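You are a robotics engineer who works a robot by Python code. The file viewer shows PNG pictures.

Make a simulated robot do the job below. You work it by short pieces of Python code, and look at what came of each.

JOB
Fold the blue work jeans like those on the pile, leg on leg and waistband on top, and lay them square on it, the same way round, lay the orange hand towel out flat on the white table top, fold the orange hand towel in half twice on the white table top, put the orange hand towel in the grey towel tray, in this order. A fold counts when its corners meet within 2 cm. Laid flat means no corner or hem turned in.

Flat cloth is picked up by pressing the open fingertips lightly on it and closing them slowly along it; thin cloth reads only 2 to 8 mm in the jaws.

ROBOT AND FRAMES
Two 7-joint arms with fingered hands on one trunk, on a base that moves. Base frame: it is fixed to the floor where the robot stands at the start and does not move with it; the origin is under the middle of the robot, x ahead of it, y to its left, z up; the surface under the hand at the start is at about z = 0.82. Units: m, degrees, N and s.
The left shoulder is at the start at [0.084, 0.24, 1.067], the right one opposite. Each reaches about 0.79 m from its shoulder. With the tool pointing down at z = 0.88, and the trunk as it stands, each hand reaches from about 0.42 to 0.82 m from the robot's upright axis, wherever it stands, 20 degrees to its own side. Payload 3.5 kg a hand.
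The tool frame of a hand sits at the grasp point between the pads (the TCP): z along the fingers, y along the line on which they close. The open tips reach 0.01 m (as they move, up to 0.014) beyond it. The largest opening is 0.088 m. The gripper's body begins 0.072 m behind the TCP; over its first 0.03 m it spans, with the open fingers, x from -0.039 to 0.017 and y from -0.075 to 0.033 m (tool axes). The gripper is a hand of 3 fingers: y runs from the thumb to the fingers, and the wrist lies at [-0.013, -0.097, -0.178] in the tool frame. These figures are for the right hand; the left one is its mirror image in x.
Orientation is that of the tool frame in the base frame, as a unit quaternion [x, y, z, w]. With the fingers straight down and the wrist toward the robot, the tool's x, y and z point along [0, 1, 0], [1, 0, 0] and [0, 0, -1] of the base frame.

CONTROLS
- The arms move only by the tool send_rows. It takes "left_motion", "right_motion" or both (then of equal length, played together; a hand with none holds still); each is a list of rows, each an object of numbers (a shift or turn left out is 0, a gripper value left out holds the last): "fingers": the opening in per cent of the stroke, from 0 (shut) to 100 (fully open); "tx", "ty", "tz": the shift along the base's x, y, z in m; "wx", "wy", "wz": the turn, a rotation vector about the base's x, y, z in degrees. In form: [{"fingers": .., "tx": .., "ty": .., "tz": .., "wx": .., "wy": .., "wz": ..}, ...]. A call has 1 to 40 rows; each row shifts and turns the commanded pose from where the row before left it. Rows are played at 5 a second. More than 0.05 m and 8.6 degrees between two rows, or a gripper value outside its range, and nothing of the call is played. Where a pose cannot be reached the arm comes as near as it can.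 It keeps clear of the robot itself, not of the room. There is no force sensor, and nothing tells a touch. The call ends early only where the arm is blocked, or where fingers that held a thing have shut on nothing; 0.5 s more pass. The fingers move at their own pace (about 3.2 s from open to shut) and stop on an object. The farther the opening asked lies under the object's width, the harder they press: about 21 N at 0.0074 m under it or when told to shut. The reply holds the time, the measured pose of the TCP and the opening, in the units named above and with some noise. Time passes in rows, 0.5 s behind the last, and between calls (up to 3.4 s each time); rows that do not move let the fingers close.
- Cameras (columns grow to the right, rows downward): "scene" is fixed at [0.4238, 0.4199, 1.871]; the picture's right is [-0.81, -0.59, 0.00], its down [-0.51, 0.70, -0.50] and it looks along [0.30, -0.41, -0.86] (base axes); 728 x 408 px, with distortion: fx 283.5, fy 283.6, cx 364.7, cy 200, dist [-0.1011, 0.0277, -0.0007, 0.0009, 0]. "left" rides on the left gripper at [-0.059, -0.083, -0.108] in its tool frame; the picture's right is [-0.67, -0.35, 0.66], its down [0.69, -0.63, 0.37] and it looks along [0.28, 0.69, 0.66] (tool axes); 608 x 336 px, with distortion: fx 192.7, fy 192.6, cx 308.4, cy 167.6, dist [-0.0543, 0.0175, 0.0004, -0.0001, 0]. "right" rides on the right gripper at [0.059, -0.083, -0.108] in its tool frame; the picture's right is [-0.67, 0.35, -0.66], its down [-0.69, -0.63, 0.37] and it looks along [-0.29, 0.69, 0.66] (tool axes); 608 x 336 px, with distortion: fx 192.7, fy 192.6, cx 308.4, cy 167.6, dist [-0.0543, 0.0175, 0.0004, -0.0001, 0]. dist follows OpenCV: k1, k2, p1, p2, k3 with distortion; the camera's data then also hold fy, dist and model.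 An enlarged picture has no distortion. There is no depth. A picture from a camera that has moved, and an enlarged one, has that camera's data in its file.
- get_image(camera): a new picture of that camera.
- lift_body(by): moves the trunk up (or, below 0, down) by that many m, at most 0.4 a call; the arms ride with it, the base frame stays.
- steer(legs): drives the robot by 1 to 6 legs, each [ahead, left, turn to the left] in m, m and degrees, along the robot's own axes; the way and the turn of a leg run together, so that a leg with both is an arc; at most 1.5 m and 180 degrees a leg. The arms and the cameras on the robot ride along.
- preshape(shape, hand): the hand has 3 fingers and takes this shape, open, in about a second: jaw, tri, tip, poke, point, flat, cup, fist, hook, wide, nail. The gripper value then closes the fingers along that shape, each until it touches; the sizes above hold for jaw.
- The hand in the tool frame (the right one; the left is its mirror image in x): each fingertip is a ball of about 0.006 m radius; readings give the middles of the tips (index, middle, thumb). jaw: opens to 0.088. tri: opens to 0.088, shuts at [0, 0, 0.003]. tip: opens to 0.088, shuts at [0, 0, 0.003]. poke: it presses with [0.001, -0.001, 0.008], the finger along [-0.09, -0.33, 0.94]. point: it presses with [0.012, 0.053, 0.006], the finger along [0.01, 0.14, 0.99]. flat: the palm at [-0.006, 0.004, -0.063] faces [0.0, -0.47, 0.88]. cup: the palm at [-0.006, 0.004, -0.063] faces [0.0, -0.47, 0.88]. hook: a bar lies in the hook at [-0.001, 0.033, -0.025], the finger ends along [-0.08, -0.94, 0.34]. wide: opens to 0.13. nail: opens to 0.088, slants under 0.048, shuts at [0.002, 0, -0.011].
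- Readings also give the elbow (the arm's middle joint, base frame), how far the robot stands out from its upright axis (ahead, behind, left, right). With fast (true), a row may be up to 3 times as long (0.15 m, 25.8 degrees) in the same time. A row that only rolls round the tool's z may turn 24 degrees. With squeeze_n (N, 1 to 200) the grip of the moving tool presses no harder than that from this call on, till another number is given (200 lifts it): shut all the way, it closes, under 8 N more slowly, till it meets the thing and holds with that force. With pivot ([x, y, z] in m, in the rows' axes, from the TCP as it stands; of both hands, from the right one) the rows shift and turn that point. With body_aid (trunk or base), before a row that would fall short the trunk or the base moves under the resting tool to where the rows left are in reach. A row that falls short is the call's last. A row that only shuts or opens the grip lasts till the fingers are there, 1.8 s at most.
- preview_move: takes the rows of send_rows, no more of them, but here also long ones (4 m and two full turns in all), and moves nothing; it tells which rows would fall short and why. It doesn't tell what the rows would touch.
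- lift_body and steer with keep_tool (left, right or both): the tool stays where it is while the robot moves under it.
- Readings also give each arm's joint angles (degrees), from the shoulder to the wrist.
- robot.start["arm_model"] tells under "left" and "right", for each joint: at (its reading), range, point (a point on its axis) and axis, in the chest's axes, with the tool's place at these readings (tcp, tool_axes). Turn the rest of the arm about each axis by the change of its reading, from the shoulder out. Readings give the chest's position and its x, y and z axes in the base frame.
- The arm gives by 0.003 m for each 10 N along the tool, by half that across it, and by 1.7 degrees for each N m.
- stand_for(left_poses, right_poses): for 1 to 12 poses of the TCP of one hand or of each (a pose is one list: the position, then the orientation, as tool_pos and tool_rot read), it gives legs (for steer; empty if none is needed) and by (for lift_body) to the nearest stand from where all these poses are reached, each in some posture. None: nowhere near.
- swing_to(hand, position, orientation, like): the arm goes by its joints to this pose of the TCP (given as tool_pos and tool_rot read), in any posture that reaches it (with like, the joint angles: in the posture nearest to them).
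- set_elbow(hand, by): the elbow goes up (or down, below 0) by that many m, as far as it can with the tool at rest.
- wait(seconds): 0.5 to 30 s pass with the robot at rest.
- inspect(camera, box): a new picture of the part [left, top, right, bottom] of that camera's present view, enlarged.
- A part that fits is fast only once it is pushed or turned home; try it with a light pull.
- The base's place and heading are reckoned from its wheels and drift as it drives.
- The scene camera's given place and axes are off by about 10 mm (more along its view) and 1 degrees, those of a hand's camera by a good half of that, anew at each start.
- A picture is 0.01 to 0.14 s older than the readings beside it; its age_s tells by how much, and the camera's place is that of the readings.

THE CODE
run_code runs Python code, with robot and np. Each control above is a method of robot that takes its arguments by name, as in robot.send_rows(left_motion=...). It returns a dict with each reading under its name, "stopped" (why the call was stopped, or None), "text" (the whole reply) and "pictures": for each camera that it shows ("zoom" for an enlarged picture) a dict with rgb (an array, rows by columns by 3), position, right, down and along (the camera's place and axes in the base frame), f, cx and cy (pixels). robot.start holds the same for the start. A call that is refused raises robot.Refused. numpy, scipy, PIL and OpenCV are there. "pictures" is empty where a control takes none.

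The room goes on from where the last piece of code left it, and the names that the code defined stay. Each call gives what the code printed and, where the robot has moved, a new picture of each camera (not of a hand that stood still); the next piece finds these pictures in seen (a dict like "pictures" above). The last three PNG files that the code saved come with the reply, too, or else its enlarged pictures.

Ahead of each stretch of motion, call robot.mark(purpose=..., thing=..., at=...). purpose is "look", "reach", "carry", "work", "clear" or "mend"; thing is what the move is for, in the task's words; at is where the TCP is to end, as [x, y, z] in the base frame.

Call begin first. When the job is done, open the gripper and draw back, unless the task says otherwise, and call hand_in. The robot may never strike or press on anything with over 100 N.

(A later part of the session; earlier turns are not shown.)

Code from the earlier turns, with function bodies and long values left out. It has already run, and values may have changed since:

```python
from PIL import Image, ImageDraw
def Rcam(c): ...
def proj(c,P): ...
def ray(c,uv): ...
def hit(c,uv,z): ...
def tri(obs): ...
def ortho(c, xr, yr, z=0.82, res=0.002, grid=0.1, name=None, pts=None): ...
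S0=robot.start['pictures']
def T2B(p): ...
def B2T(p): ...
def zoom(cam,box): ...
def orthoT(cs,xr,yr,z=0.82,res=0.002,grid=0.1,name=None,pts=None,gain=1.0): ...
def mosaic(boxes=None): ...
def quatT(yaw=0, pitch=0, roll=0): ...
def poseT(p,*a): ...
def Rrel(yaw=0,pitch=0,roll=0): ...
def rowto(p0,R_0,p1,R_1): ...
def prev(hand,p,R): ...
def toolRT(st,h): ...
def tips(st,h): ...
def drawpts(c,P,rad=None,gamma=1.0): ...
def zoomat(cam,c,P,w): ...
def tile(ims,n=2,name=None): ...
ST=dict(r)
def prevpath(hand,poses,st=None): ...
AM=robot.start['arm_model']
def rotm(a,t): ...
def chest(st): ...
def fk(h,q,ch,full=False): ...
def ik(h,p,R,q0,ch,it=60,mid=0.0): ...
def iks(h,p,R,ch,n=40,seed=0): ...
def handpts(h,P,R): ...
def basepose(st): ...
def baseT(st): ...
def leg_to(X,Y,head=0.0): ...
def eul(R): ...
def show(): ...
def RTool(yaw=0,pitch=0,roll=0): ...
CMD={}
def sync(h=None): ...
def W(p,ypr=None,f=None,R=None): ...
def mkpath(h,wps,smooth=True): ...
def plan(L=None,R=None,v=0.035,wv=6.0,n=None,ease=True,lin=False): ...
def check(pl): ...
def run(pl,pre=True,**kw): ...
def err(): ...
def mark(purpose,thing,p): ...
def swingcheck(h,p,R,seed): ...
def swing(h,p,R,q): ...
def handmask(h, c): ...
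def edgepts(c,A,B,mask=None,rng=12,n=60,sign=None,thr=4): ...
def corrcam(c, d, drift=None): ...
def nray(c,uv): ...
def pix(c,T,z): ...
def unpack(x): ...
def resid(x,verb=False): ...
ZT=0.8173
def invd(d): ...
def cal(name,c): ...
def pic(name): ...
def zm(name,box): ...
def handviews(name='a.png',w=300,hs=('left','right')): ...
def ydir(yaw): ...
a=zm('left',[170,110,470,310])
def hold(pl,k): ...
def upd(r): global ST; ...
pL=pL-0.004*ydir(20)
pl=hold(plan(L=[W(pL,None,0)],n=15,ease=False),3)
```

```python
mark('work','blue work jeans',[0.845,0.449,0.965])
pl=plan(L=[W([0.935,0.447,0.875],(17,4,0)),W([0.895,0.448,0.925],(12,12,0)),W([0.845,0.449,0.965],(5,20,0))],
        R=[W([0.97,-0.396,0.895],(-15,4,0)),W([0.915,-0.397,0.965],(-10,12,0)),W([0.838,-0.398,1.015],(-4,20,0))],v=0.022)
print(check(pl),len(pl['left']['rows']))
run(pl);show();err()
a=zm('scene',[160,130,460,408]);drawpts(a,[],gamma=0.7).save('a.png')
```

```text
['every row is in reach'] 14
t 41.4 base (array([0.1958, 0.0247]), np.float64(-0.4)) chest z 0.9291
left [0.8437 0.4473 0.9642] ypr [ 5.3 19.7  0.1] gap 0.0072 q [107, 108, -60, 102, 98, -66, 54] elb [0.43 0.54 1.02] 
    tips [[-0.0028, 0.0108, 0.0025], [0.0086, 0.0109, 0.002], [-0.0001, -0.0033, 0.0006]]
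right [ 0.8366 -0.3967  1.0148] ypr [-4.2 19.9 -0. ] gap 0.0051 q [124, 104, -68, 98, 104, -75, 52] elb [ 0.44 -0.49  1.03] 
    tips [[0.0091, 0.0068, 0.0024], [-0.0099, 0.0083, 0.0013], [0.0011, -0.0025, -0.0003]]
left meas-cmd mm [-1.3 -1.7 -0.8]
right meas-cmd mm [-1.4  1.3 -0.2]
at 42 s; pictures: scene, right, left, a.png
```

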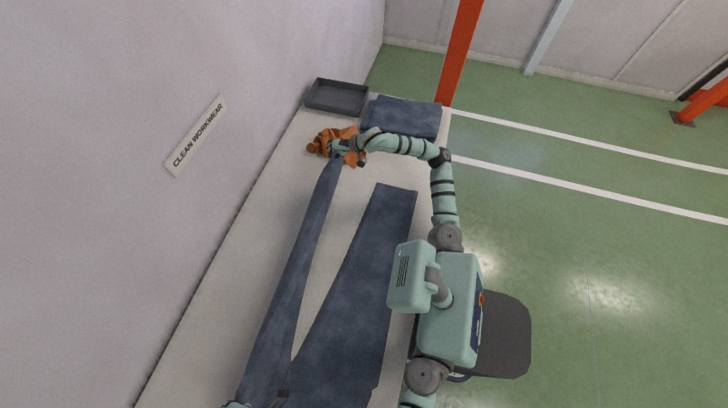

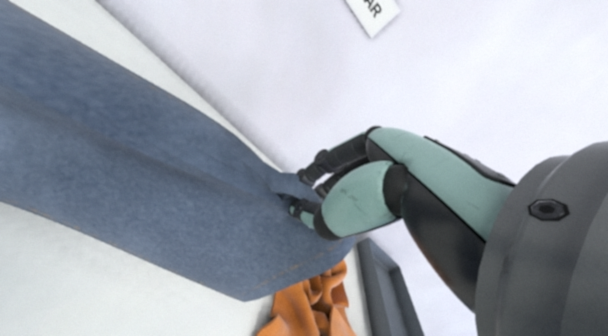

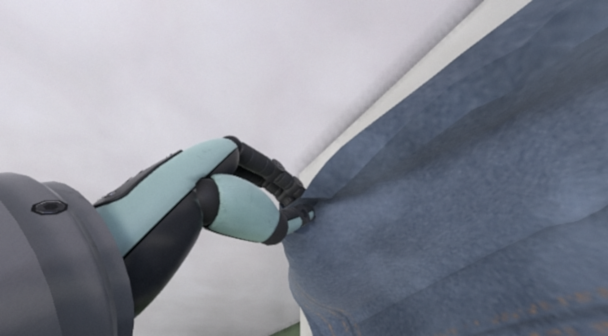

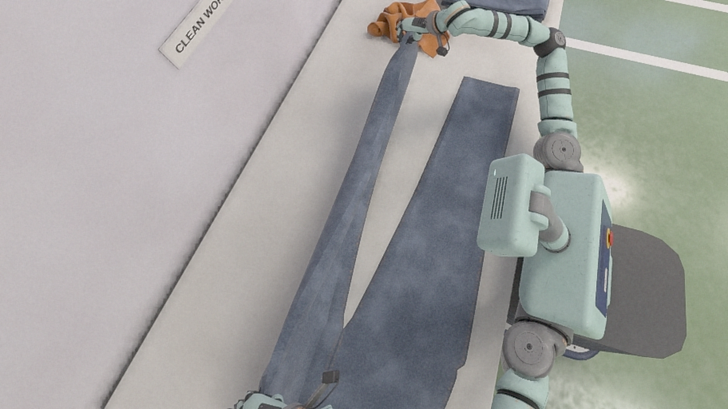

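```python
def drive(legs,**kw):
    p0,h0=basepose(ST)
    r=upd(robot.steer(legs=legs,**kw))
    p1,h1=basepose(ST);Q=rotm([0,0,1],np.radians(h1-h0))
    for h in CMD:
        if kw.get('keep_tool') in (h,'both'): continue
        CMD[h]=(p1+Q@(CMD[h][0]-p0),Q@CMD[h][1])
    return r
mark('work','blue work jeans',[0.685,0.449,0.965])
drive([[-0.16,0,0]]);show();err()
a=zm('scene',[160,130,460,408]);drawpts(a,[],gamma=0.7).save('a.png')
```

```text
t 44.7 base (array([0.0344, 0.0228]), np.float64(-0.4)) chest z 0.929
left [0.6824 0.4506 0.9634] ypr [ 5.4 19.7  0. ] gap 0.007 q [107, 108, -60, 102, 98, -66, 53] elb [0.26 0.54 1.02] 
    tips [[-0.0028, 0.0108, 0.0025], [0.0077, 0.0085, 0.002], [-0.0001, -0.0033, 0.0006]]
right [ 0.6766 -0.394   1.0142] ypr [-3.9 19.8  0. ] gap 0.0051 q [124, 104, -68, 98, 104, -75, 52] elb [ 0.28 -0.48  1.03] 
    tips [[0.0091, 0.0068, 0.0024], [-0.0099, 0.0083, 0.0013], [0.0011, -0.0025, -0.0003]]
left meas-cmd mm [-1.3  3.5 -1.6]
right meas-cmd mm [-0.   5.9 -0.8]
at 46 s; pictures: scene, right, left, a.png
```

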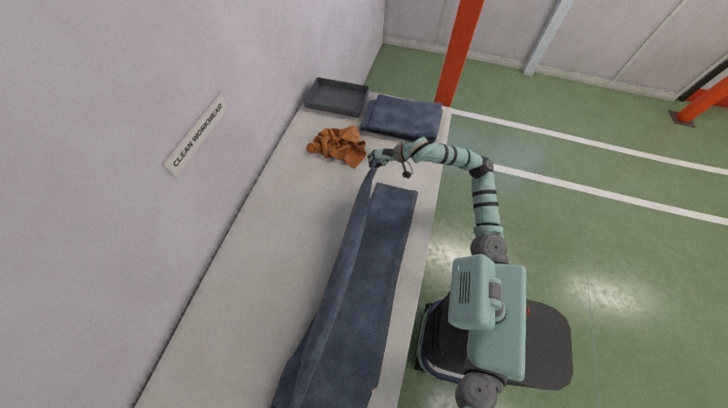

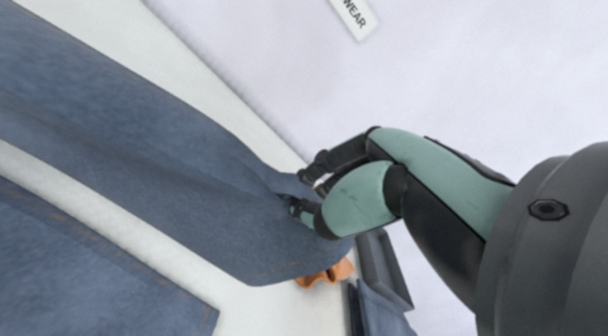

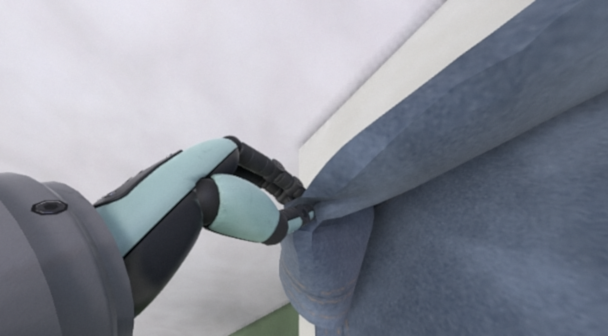

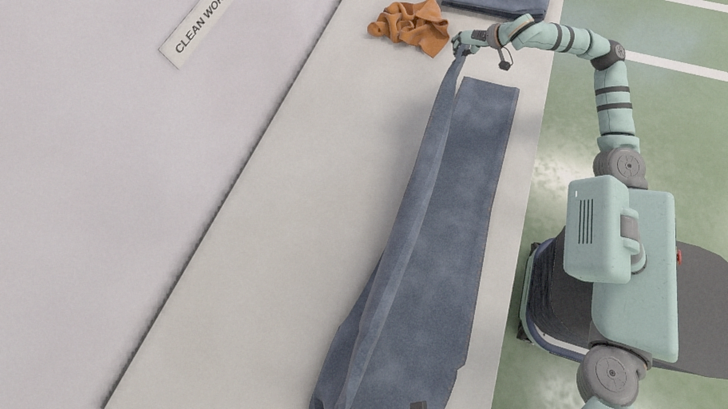

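```python
sync()
mark('work','blue work jeans',[0.605,0.447,0.865])
pl=plan(L=[W([0.645,0.448,0.935],(-3,36,0)),W([0.605,0.447,0.868],(-12,50,0))],
        R=[W([0.61,-0.393,0.96],(2,36,0)),W([0.54,-0.393,0.872],(8,50,0))],v=0.018)
print(check(pl),len(pl['left']['rows']))
run(pl);show();err()
a=zm('scene',[220,130,460,408]);drawpts(a,[],gamma=0.7).save('a.png')
def smos(boxes=([220,270,465,408],[250,160,495,298])):
    return [pic('scene')]+[zm('scene',b) for b in boxes]
Mx=smos();orthoT(Mx,(0.35,0.95),(-0.6,0.6),z=0.828,res=0.001,grid=0.05,name='b.png',gain=1.4)
```

```text
['every row is in reach'] 14
t 52.0 base (array([0.0345, 0.0229]), np.float64(-0.4)) chest z 0.9294
left [0.6045 0.4475 0.8675] ypr [-12.1  50.2   0.2] gap 0.0068 q [149, 140, -129, 124, 10, -3, 77] elb [0.13 0.55 0.92] 
    tips [[-0.0031, 0.0109, 0.0034], [0.0077, 0.0085, 0.002], [-0.0001, -0.0033, 0.0006]]
right [ 0.541  -0.3933  0.8731] ypr [ 7.9 50.2  0. ] gap 0.0051 q [18, 38, 54, 136, 86, -70, 16] elb [ 0.17 -0.42  0.68] 
    tips [[0.0091, 0.0068, 0.0024], [-0.0094, 0.0068, 0.0018], [0.0011, -0.0015, -0.0002]]
left meas-cmd mm [-0.5  0.5 -0.5]
right meas-cmd mm [ 1.  -0.3  1.1]
at 52 s; pictures: scene, right, left, a.png, b.png
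```

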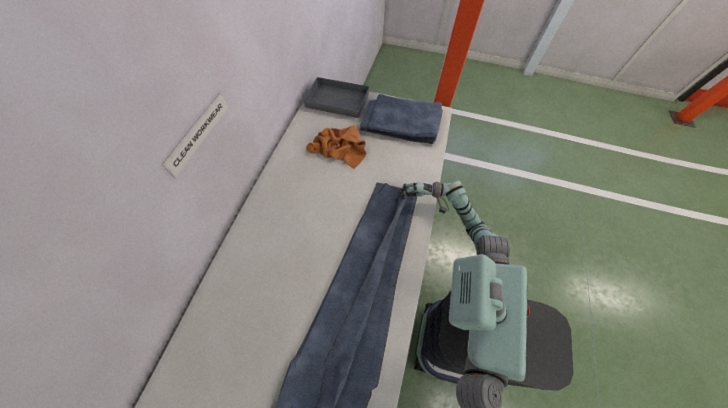

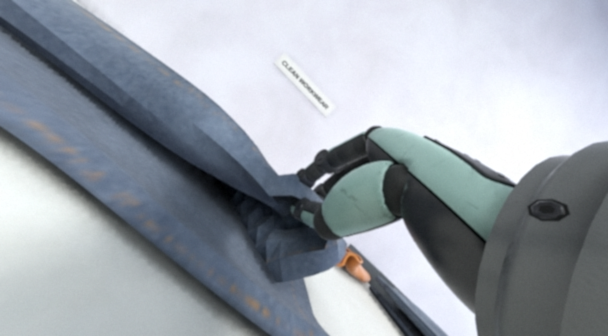

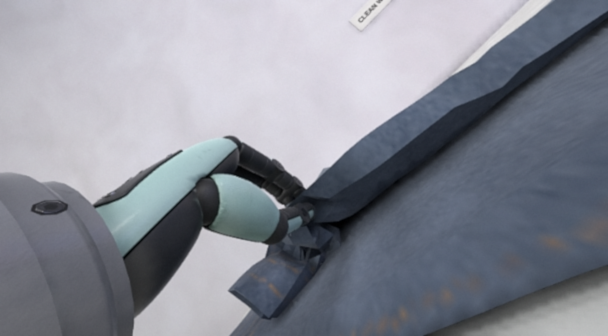

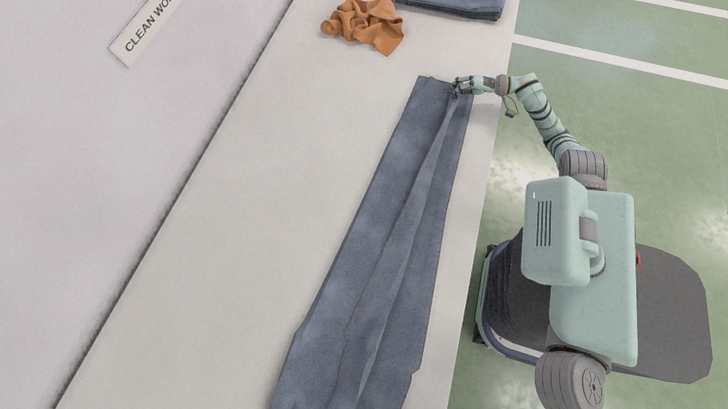

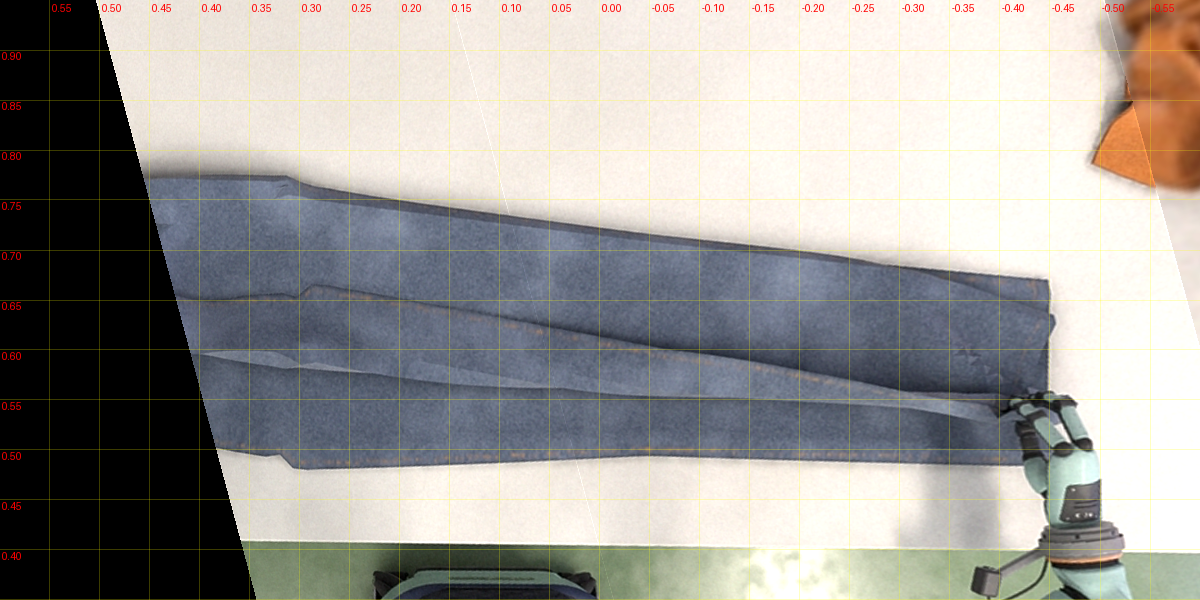

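```python
a=zm('left',[160,170,460,336]);b=zm('right',[150,140,450,306])
c=zm('scene',[365,170,445,230]);d=zm('scene',[265,335,395,408])
tile([drawpts(k,[],gamma=0.6) for k in (a,b,c,d)],2,'a.png')
ch=chest(ST)
for h in('left','right'): print(B2T(fk(h,ST[h+'_joint angles'],ch,True)[2]).round(3))
```

```text
[[0.174 0.195 0.914]
 [0.2   0.251 0.941]
 [0.17  0.336 0.936]
 [0.126 0.544 0.923]
 [0.222 0.549 0.917]
 [0.41  0.5   0.91 ]
 [0.464 0.488 0.908]]
[[ 0.172 -0.151  0.914]
 [ 0.177 -0.218  0.912]
 [ 0.17  -0.273  0.84 ]
 [ 0.174 -0.416  0.683]
 [ 0.237 -0.439  0.752]
 [ 0.343 -0.435  0.915]
 [ 0.398 -0.427  0.912]]
at 52 s; pictures: a.png
```

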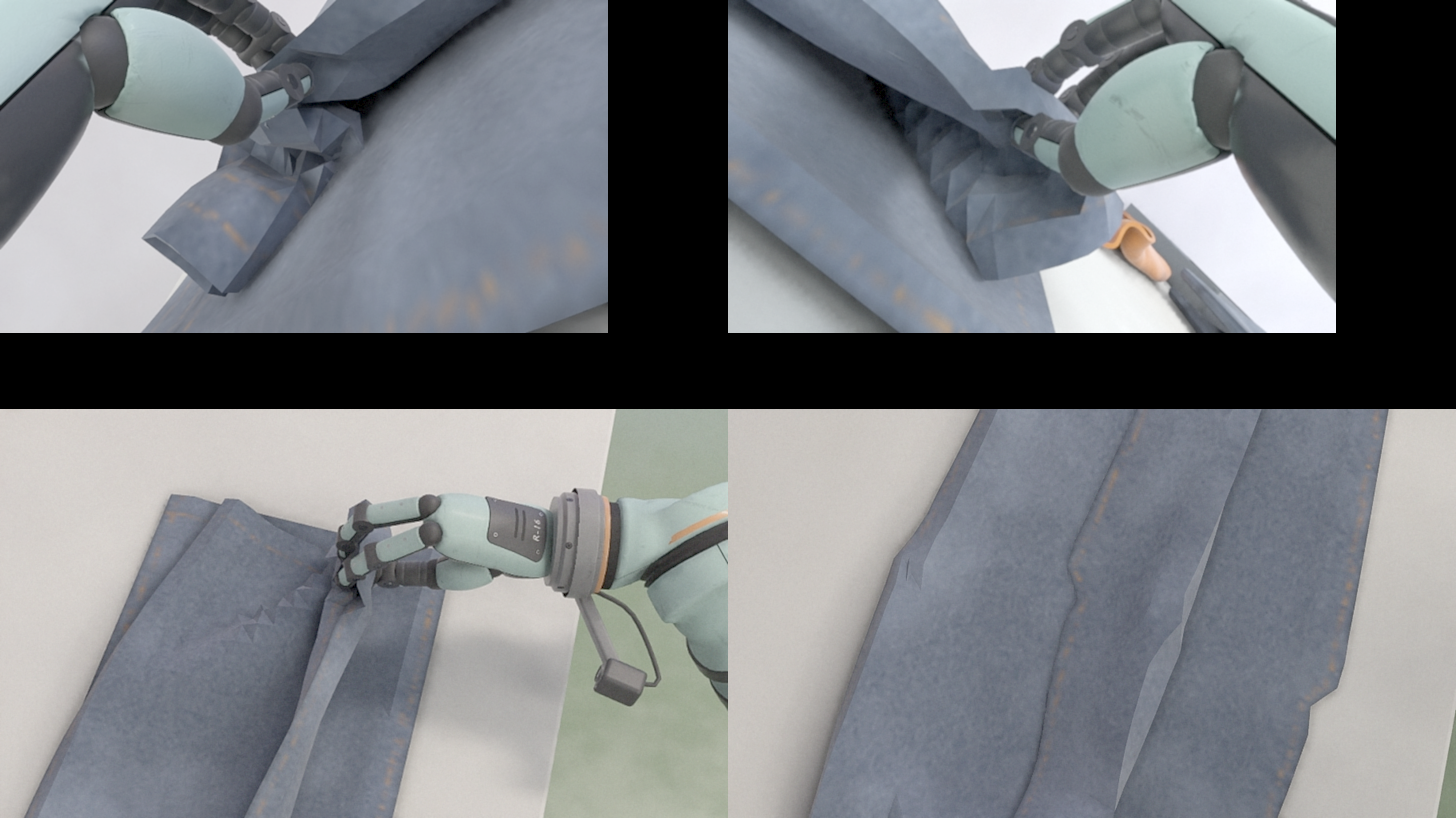

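```python
mark('mend','blue work jeans',[0.54,-0.393,0.872])
r=upd(robot.lift_body(by=0.15,keep_tool='both'));show();err();print(ST['trunk travel left (down, up)'],ST['chest position'])
```

```text
NOTE left hand out of reach, approached as far as the arm can row 1
t 53.1 base (array([0.0345, 0.0229]), np.float64(-0.4)) chest z 0.9571
left [0.605  0.4472 0.8675] ypr [-12.1  50.1   0.1] gap 0.0068 q [158, 141, -143, 120, 4, -3, 76] elb [0.13 0.54 0.93] 
    tips [[-0.0031, 0.0109, 0.0034], [0.0077, 0.0085, 0.002], [-0.0001, -0.0033, 0.0006]]
right [ 0.5416 -0.3933  0.8726] ypr [ 7.9 50.1 -0. ] gap 0.0051 q [17, 32, 50, 134, 83, -69, 9] elb [ 0.17 -0.39  0.69] 
    tips [[0.0091, 0.0068, 0.0024], [-0.0094, 0.0068, 0.0018], [0.0011, -0.0015, -0.0002]]
left meas-cmd mm [ 0.   0.2 -0.5]
right meas-cmd mm [ 1.6 -0.3  0.6]
[-0.058, 0.396] [0.1117, 0.0663, 0.9571]
at 53 s; pictures: scene
```

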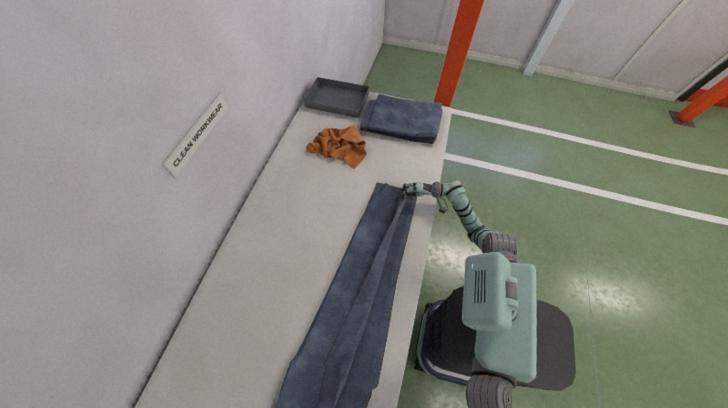

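```python
def selfmotion(h,sgn,steps=60,st=None,ch=None,step=4):
    st=st or ST;ch=ch or chest(st);q=np.array(st[h+'_joint angles']);P0,R_0=fk(h,q,ch);rg=np.array(AM[h]['range']);prev=None;out=[]
    for k in range(steps):
        P,Rt,pts,axs=fk(h,q,ch,True);J=np.vstack([np.cross(axs,P-pts).T,0.25*axs.T])
        n=np.linalg.svd(J)[2][-1]
        if prev is None:
            dz=fk(h,q+n,ch,True)[2][3][2]-pts[3][2];n=n*np.sign(dz)*sgn
        elif n@prev<0: n=-n
        prev=n;q2,e=ik(h,P0,R_0,q+n*step,ch)
        if e>1e-3 or np.abs(q2-q).max()<0.3: break
        q=q2;out.append((q.copy(),B2T(fk(h,q,ch,True)[2][3])))
    return out
for h,s in(('left',-1),('right',1)):
    print(h,s)
    for q,e in selfmotion(h,s,90)[::5]: print(q.round(0),e.round(2))
```

```text
left -1
[ 158.  141. -143.  120.    7.   -3.   73.] [0.13 0.54 0.93]
[ 159.  142. -143.  120.   21.   -3.   59.] [0.13 0.54 0.92]
[ 160.  142. -143.  120.   35.   -3.   45.] [0.13 0.54 0.92]
[ 161.  143. -144.  120.   49.   -4.   31.] [0.13 0.54 0.91]
[ 163.  145. -144.  120.   63.   -6.   17.] [0.13 0.54 0.9 ]
right 1
[ 15.  33.  50. 134.  83. -66.   9.] [ 0.16 -0.4   0.7 ]
[  6.  42.  46. 134.  78. -52.  12.] [ 0.12 -0.43  0.73]
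[ -3.  50.  45. 133.  71. -39.  17.] [ 0.09 -0.46  0.78]
[-11.  58.  44. 133.  62. -28.  26.] [ 0.08 -0.48  0.82]
[-18.  63.  45. 133.  50. -22.  37.] [ 0.07 -0.49  0.86]
[-23.  67.  46. 132.  37. -18.  51.] [ 0.07 -0.5   0.88]
[-27.  69.  47. 132.  24. -15.  65.] [ 0.06 -0.5   0.9 ]
[-30.  71.  48. 132.  11. -14.  79.] [ 0.07 -0.51  0.92]
[-34.  73.  49. 132.  -2. -14.  94.] [ 0.07 -0.51  0.93]
[-38.  75.  51. 132. -15. -15. 108.] [ 0.07 -0.51  0.95]
[-43.  78.  53. 131. -27. -17. 123.] [ 0.07 -0.51  0.96]
[-50.  80.  56. 131. -38. -20. 137.] [ 0.08 -0.51  0.99]
[-60.  83.  62. 131. -46. -25. 150.] [ 0.08 -0.51  1.01]
at 53 s; pictures: none, as the robot has not moved
```

```python
CAMT={}
for h in('left','right'):
    c=cal(h,S0[h]);p,R=toolRT(robot.start,h);CAMT[h]=(R.T@(c['position']-p),R.T@Rcam(c).T)
def camat(h,p,R):
    c=dict(S0[h]);c['position']=p+R@CAMT[h][0];c['right'],c['down'],c['along']=(R@CAMT[h][1]).T;return c
for P,ypr,uv in (([0.6766,-0.394,1.0142],(-3.9,19.8,0),(250,287)),([0.8366,-0.3967,1.0148],(-4.2,19.9,0),(245,300))):
    c=camat('right',T2B(P),RTool(*ypr));v=ray(c,uv)
    for t in (0.18,0.2,0.22,0.24): q=B2T(c['position']+t*v);print(q.round(3),np.linalg.norm(q-P).round(3))
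c=pic('right');v=ray(c,(270,280))
for t in (0.12,0.14,0.16,0.18): print('now',B2T(c['position']+t*v).round(3))
def simq(h,pl,q=None):
    q=np.array(ST[h+'_joint angles']) if q is None else q;ch=chest(ST);out=[]
    for p,R in zip(pl[h]['p'],pl[h]['R']):
        q,e=ik(h,p,R,q,ch);pts=B2T(fk(h,q,ch,True)[2])
        S=np.concatenate([pts[i]+np.linspace(0,1,6)[:,None]*(pts[i+1]-pts[i]) for i in range(2,6)])
        d=np.hypot(np.maximum(0.40-S[:,0],0),np.maximum(S[:,2]-ZT,0))
        out.append((q.round(0),pts[3].round(2),round(d.min(),3),round(e,4)))
    return out
pl=plan(R=[W([0.57,-0.393,0.96],(20,48,0)),W([0.66,-0.39,1.03],(35,45,0))],v=0.025)
print(check(pl))
for o in simq('right',pl)[::2]: print(o)
```

```text
[ 0.644 -0.41   0.947] 0.077
[ 0.653 -0.419  0.931] 0.09
[ 0.661 -0.428  0.915] 0.106
[ 0.67  -0.436  0.899] 0.123
[ 0.796 -0.414  0.944] 0.084
[ 0.804 -0.423  0.927] 0.097
[ 0.811 -0.432  0.911] 0.112
[ 0.819 -0.441  0.895] 0.129
now [ 0.502 -0.398  0.834]
now [ 0.519 -0.405  0.827]
now [ 0.536 -0.412  0.819]
now [ 0.553 -0.419  0.811]
['every row is in reach']
(array([ 18.,  34.,  50., 134.,  85., -70.,  10.]), array([ 0.17, -0.4 ,  0.7 ]), np.float64(0.101), np.float64(0.0002))
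(array([ 21.,  44.,  51., 129.,  93., -72.,  13.]), array([ 0.19, -0.44,  0.73]), np.float64(0.113), np.float64(0.0))
(array([ 25.,  54.,  49., 120., 102., -73.,  12.]), array([ 0.22, -0.47,  0.77]), np.float64(0.113), np.float64(0.0))
(array([ 33.,  62.,  44., 109., 110., -75.,   8.]), array([ 0.25, -0.48,  0.82]), np.float64(0.108), np.float64(0.0))
(array([ 45.,  68.,  33.,  96., 118., -77.,   1.]), array([ 0.29, -0.48,  0.86]), np.float64(0.104), np.float64(0.0))
(array([ 54.,  70.,  26.,  87., 122., -79.,  -3.]), array([ 0.31, -0.48,  0.88]), np.float64(0.102), np.float64(0.0))
at 53 s; pictures: scene
```

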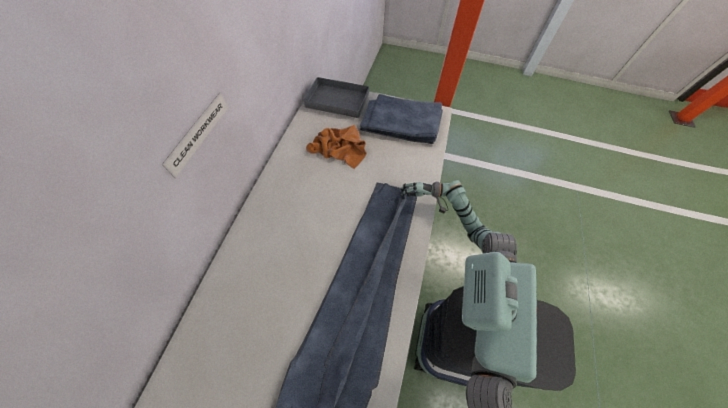

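```python
a=zm('scene',[372,176,422,206]);b=zm('right',[215,165,375,295])
drawpts(a,[],gamma=0.55).resize((1456,818),Image.LANCZOS).save('a.png');drawpts(b,[],gamma=0.55).resize((1216,666),Image.LANCZOS).save('b.png')
orthoT([a],(0.45,0.72),(-0.55,-0.25),z=0.828,res=0.0004,grid=0.05,name='c.png',gain=1.6)
```

```text
at 53 s; pictures: a.png, b.png, c.png
```

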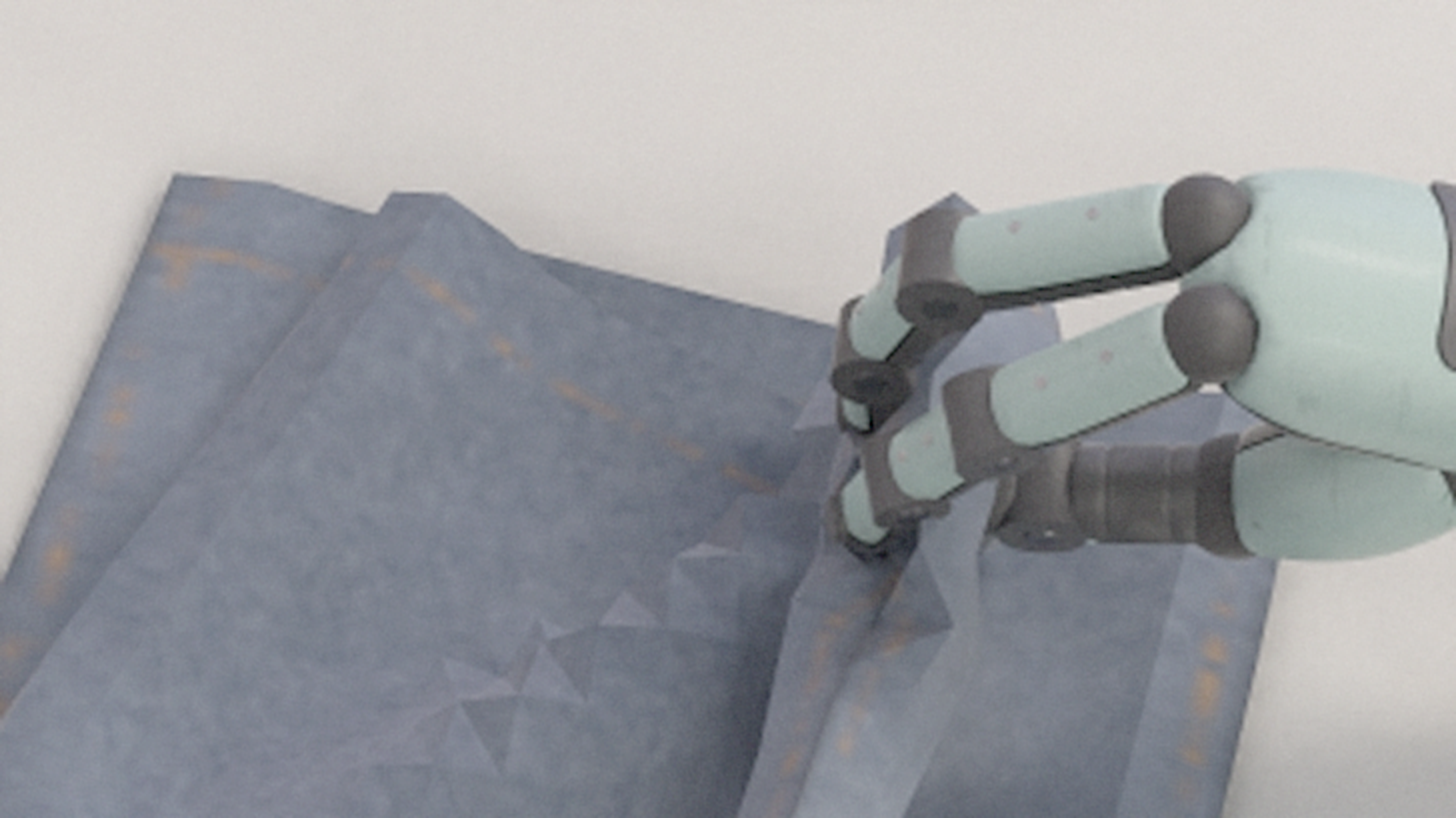

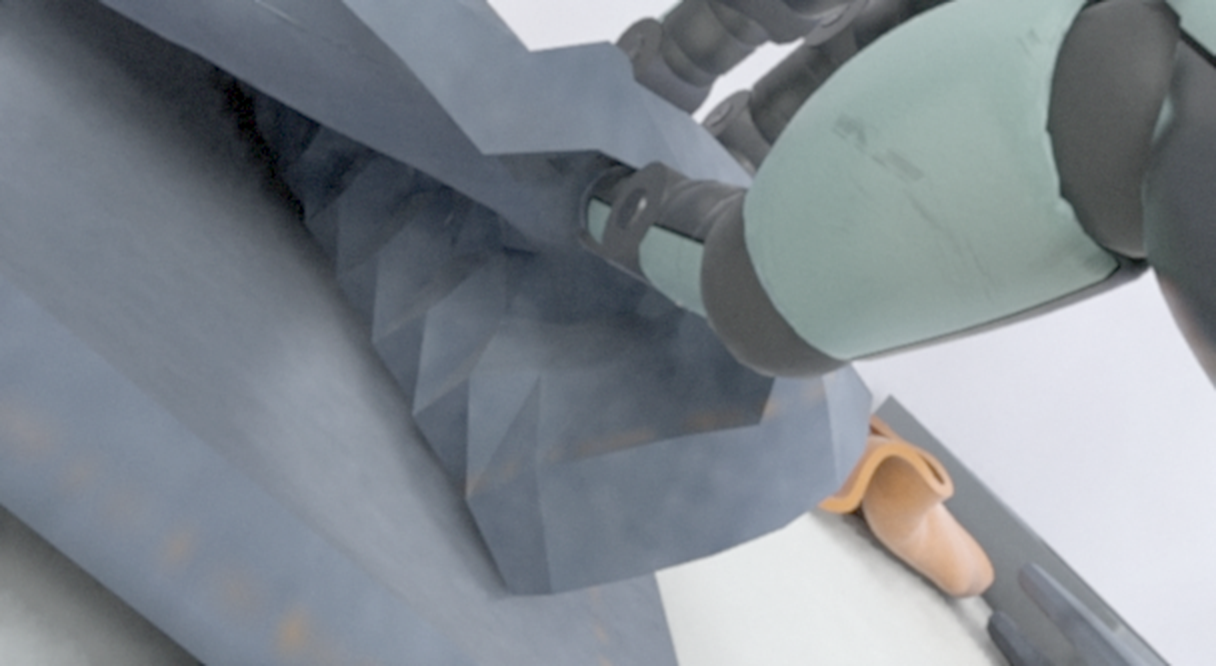

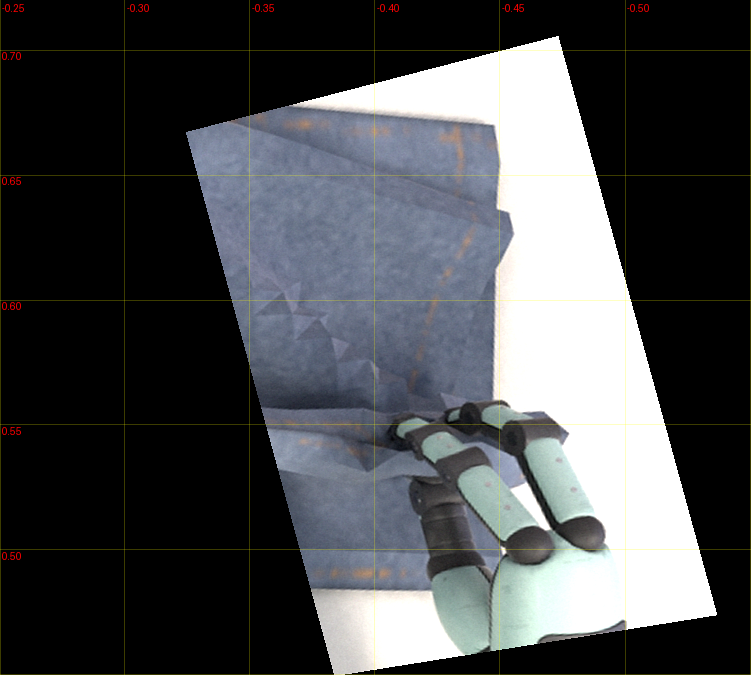

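```python
mark('mend','blue work jeans',[0.66,-0.393,0.985])
pl=plan(R=[W([0.585,-0.393,0.945],(5,47,0)),W([0.66,-0.393,0.987],(3,45,0))],v=0.022)
print(check(pl))
run(pl);show();err()
a=zm('scene',[345,150,435,215]);b=pic('right')
tile([drawpts(a,[],gamma=0.6),drawpts(b,[],gamma=0.6)],2,'a.png')
```

```text
['every row is in reach']
t 55.7 base (array([0.0345, 0.0229]), np.float64(-0.4)) chest z 0.9571
left [0.6049 0.4466 0.8682] ypr [-12.1  50.2   0.1] gap 0.0068 q [158, 141, -142, 121, 4, -3, 76] elb [0.13 0.55 0.93] 
    tips [[-0.0031, 0.0109, 0.0034], [0.0077, 0.0085, 0.002], [-0.0003, -0.0021, -0.0001]]
right [ 0.6615 -0.3942  0.9876] ypr [ 2.7 44.9  0.2] gap 0.0051 q [46, 58, 30, 114, 72, -80, 35] elb [ 0.3  -0.46  0.81] 
    tips [[0.0091, 0.0068, 0.0024], [-0.0094, 0.0068, 0.0018], [0.0011, -0.0015, -0.0002]]
left meas-cmd mm [-0.1 -0.4  0.2]
right meas-cmd mm [ 1.5 -1.2  0.6]
at 57 s; pictures: scene, right, a.png
```

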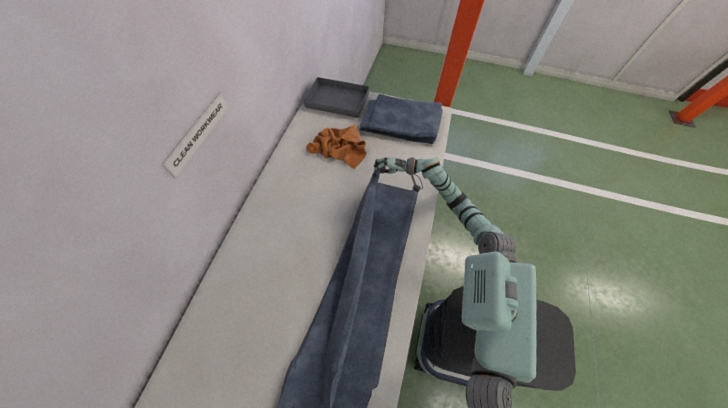

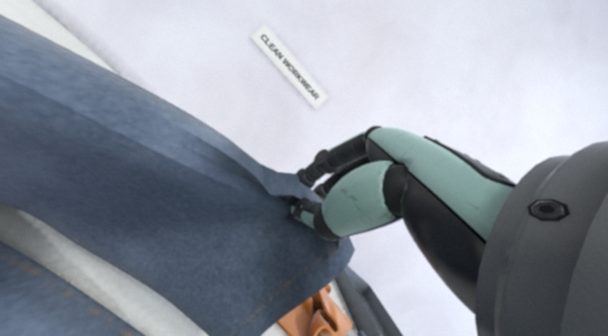

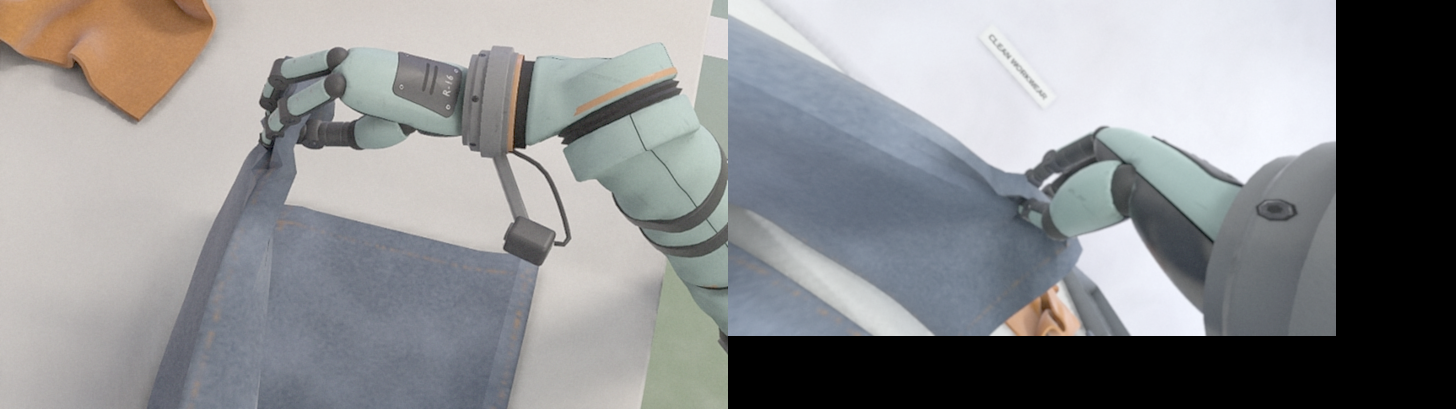

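```python
P,e=tri([(a,(296,176)),(b,(246,346))]);print(B2T(P).round(3),e)
for z in (0.83,0.85,0.87): print(B2T(hit(a,(296,176),z)).round(3))
a2=zm('scene',[365,160,405,200]);drawpts(a2,[P],gamma=0.55).resize((1456,818),Image.LANCZOS).save('a.png')
```

```text
[ 0.659 -0.444  0.873] [0.0013382550316012633, 0.001338255031601174]
[ 0.664 -0.472  0.83 ]
[ 0.662 -0.459  0.85 ]
[ 0.66  -0.445  0.87 ]
at 58 s; pictures: a.png
```

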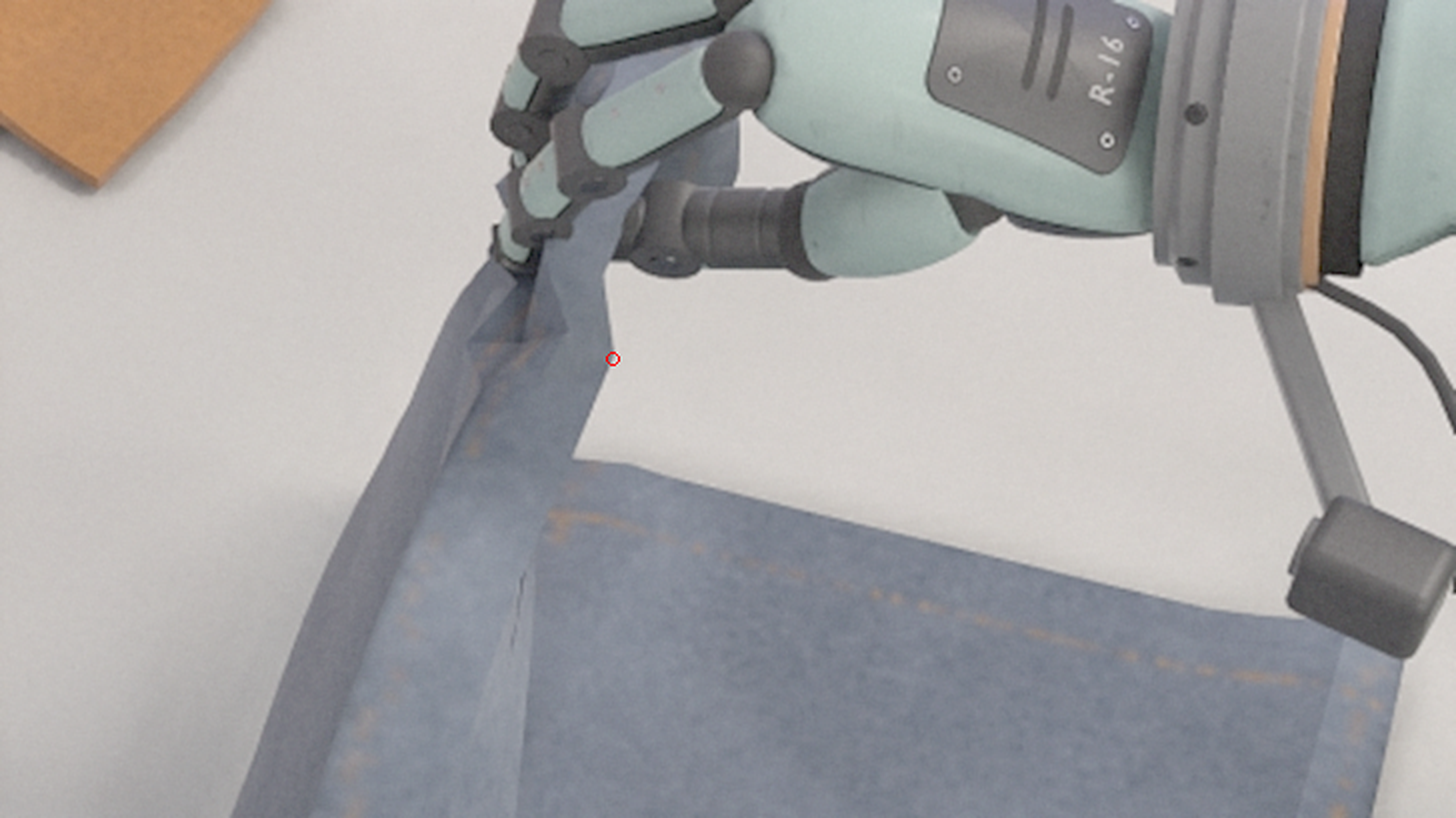

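```python
mark('work','blue work jeans',[0.56,-0.395,0.85])
r=upd(robot.set_elbow(hand='right',by=0.15));show();err()
pl=plan(R=[W([0.668,-0.395,0.96],(3,44,0)),W([0.662,-0.395,0.94],(3,43,0)),W([0.62,-0.396,0.902],(3,42,0)),W([0.565,-0.397,0.856],(3,40,0))],v=0.016)
print(check(pl))
for o in simq('right',pl)[::2]: print(o)
```

```text
t 59.0 base (array([0.0345, 0.0229]), np.float64(-0.4)) chest z 0.9578
left [0.6045 0.4464 0.8684] ypr [-12.1  50.2   0.1] gap 0.0068 q [158, 141, -143, 120, 4, -3, 76] elb [0.13 0.55 0.93] 
    tips [[-0.0031, 0.0109, 0.0034], [0.0077, 0.0085, 0.002], [-0.0003, -0.0021, -0.0001]]
right [ 0.6615 -0.3937  0.9881] ypr [ 2.8 45.   0. ] gap 0.0051 q [14, 92, 30, 112, 64, -41, 54] elb [ 0.21 -0.52  0.96] 
    tips [[0.0091, 0.0068, 0.0024], [-0.0094, 0.0068, 0.0018], [0.0011, -0.0015, -0.0002]]
left meas-cmd mm [-0.5 -0.6  0.4]
right meas-cmd mm [ 1.5 -0.7  1.1]
['every row is in reach']
(array([ 15.,  93.,  27., 112.,  62., -40.,  55.]), array([ 0.21, -0.52,  0.96]), np.float64(0.191), np.float64(0.0))
(array([ 16.,  92.,  23., 112.,  58., -38.,  56.]), array([ 0.21, -0.52,  0.95]), np.float64(0.176), np.float64(0.0))
(array([ 13.,  87.,  25., 115.,  56., -39.,  56.]), array([ 0.2 , -0.52,  0.93]), np.float64(0.156), np.float64(0.0))
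(array([  6.,  82.,  30., 119.,  55., -41.,  54.]), array([ 0.18, -0.52,  0.91]), np.float64(0.144), np.float64(0.0))
(array([  1.,  77.,  34., 123.,  55., -41.,  52.]), array([ 0.16, -0.52,  0.89]), np.float64(0.132), np.float64(0.0))
(array([ -4.,  73.,  37., 127.,  54., -41.,  50.]), array([ 0.14, -0.51,  0.87]), np.float64(0.117), np.float64(0.0))
(array([ -8.,  69.,  39., 130.,  54., -41.,  48.]), array([ 0.12, -0.51,  0.86]), np.float64(0.103), np.float64(0.0))
at 59 s; pictures: scene
```

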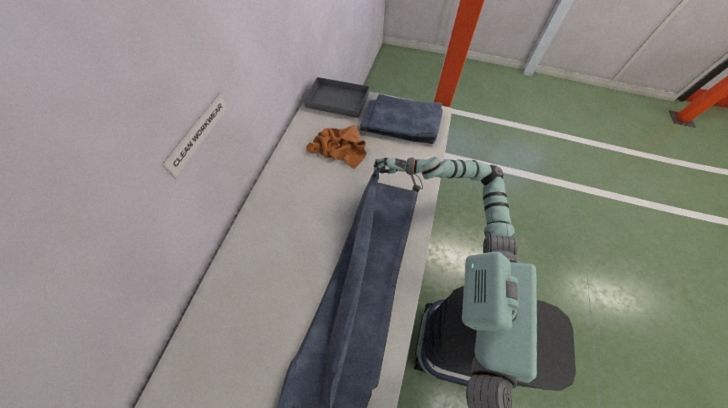

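```python
run(pl);show();err()
Mx=smos();orthoT(Mx,(0.35,0.95),(-0.6,0.6),z=0.828,res=0.001,grid=0.05,name='b.png',gain=1.4)
a=zm('scene',[365,170,430,215]);drawpts(a,[],gamma=0.55).save('a.png')
```

```text
t 62.4 base (array([0.0345, 0.0229]), np.float64(-0.4)) chest z 0.9578
left [0.6047 0.4465 0.8685] ypr [-12.1  50.2   0.2] gap 0.0068 q [158, 141, -143, 120, 4, -3, 76] elb [0.13 0.54 0.93] 
    tips [[-0.0031, 0.0109, 0.0034], [0.0077, 0.0085, 0.002], [-0.0003, -0.0021, -0.0001]]
right [ 0.5661 -0.3982  0.8571] ypr [ 2.7 40.4  0. ] gap 0.0051 q [-9, 68, 40, 131, 54, -41, 47] elb [ 0.11 -0.5   0.86] 
    tips [[0.0091, 0.0068, 0.0024], [-0.0094, 0.0068, 0.0018], [0.0011, -0.0015, -0.0002]]
left meas-cmd mm [-0.3 -0.5  0.5]
right meas-cmd mm [ 1.1 -1.2  1.1]
at 63 s; pictures: scene, right, b.png, a.png
```

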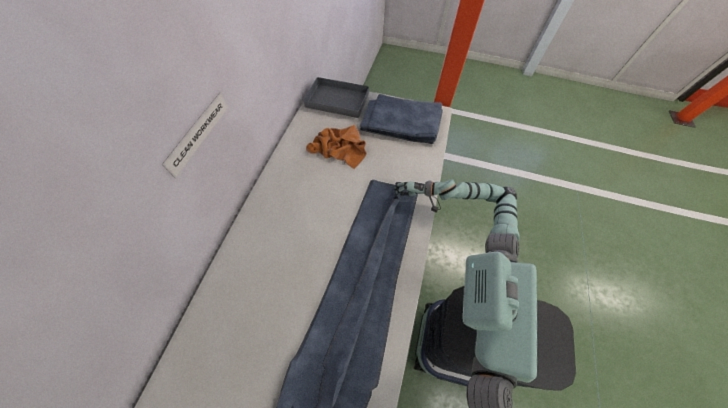

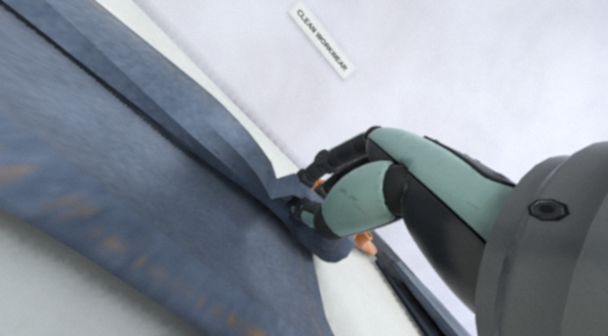

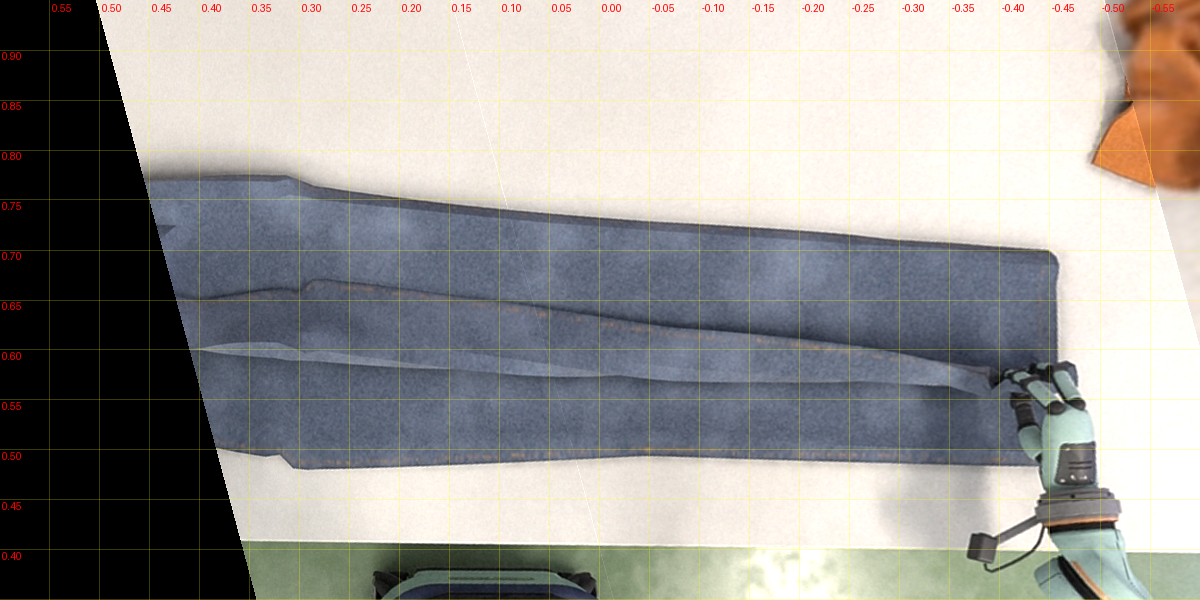

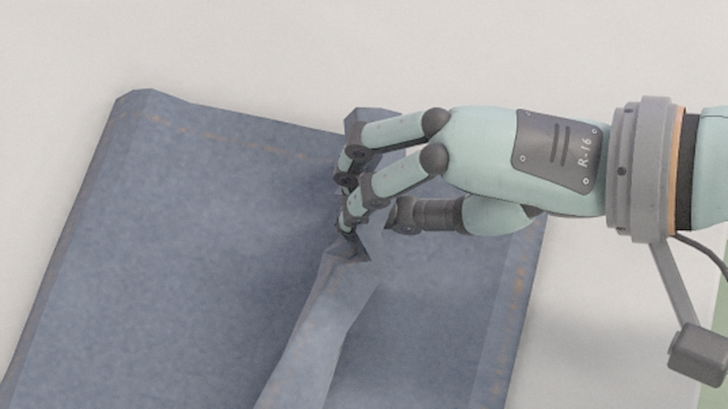

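```python
mark('work','blue work jeans',[0.537,-0.395,0.85])
pl=plan(L=[W([0.602,0.447,0.856],(-12,47,0))],R=[W([0.537,-0.395,0.851],(3,40,0))],n=7)
print(check(pl))
run(pl);show();err()
Mx=smos();orthoT(Mx,(0.35,0.95),(-0.6,0.6),z=0.83,res=0.001,grid=0.05,name='b.png',gain=1.4)
```

```text
['every row is in reach']
t 64.8 base (array([0.0345, 0.0229]), np.float64(-0.4)) chest z 0.9578
left [0.6018 0.4469 0.8565] ypr [-12.   47.2   0.1] gap 0.0068 q [155, 139, -142, 121, 5, -4, 77] elb [0.13 0.55 0.94] 
    tips [[-0.0031, 0.0109, 0.0034], [0.0077, 0.0085, 0.002], [-0.0004, -0.0031, 0.0007]]
right [ 0.5385 -0.3963  0.8517] ypr [ 2.6 40.3 -0. ] gap 0.0051 q [-14, 64, 44, 135, 55, -40, 45] elb [ 0.08 -0.5   0.85] 
    tips [[0.0091, 0.0068, 0.0024], [-0.0094, 0.0068, 0.0018], [0.0011, -0.0015, -0.0002]]
left meas-cmd mm [-0.2 -0.1  0.5]
right meas-cmd mm [ 1.5 -1.3  0.7]
at 65 s; pictures: scene, right, left, b.png
```

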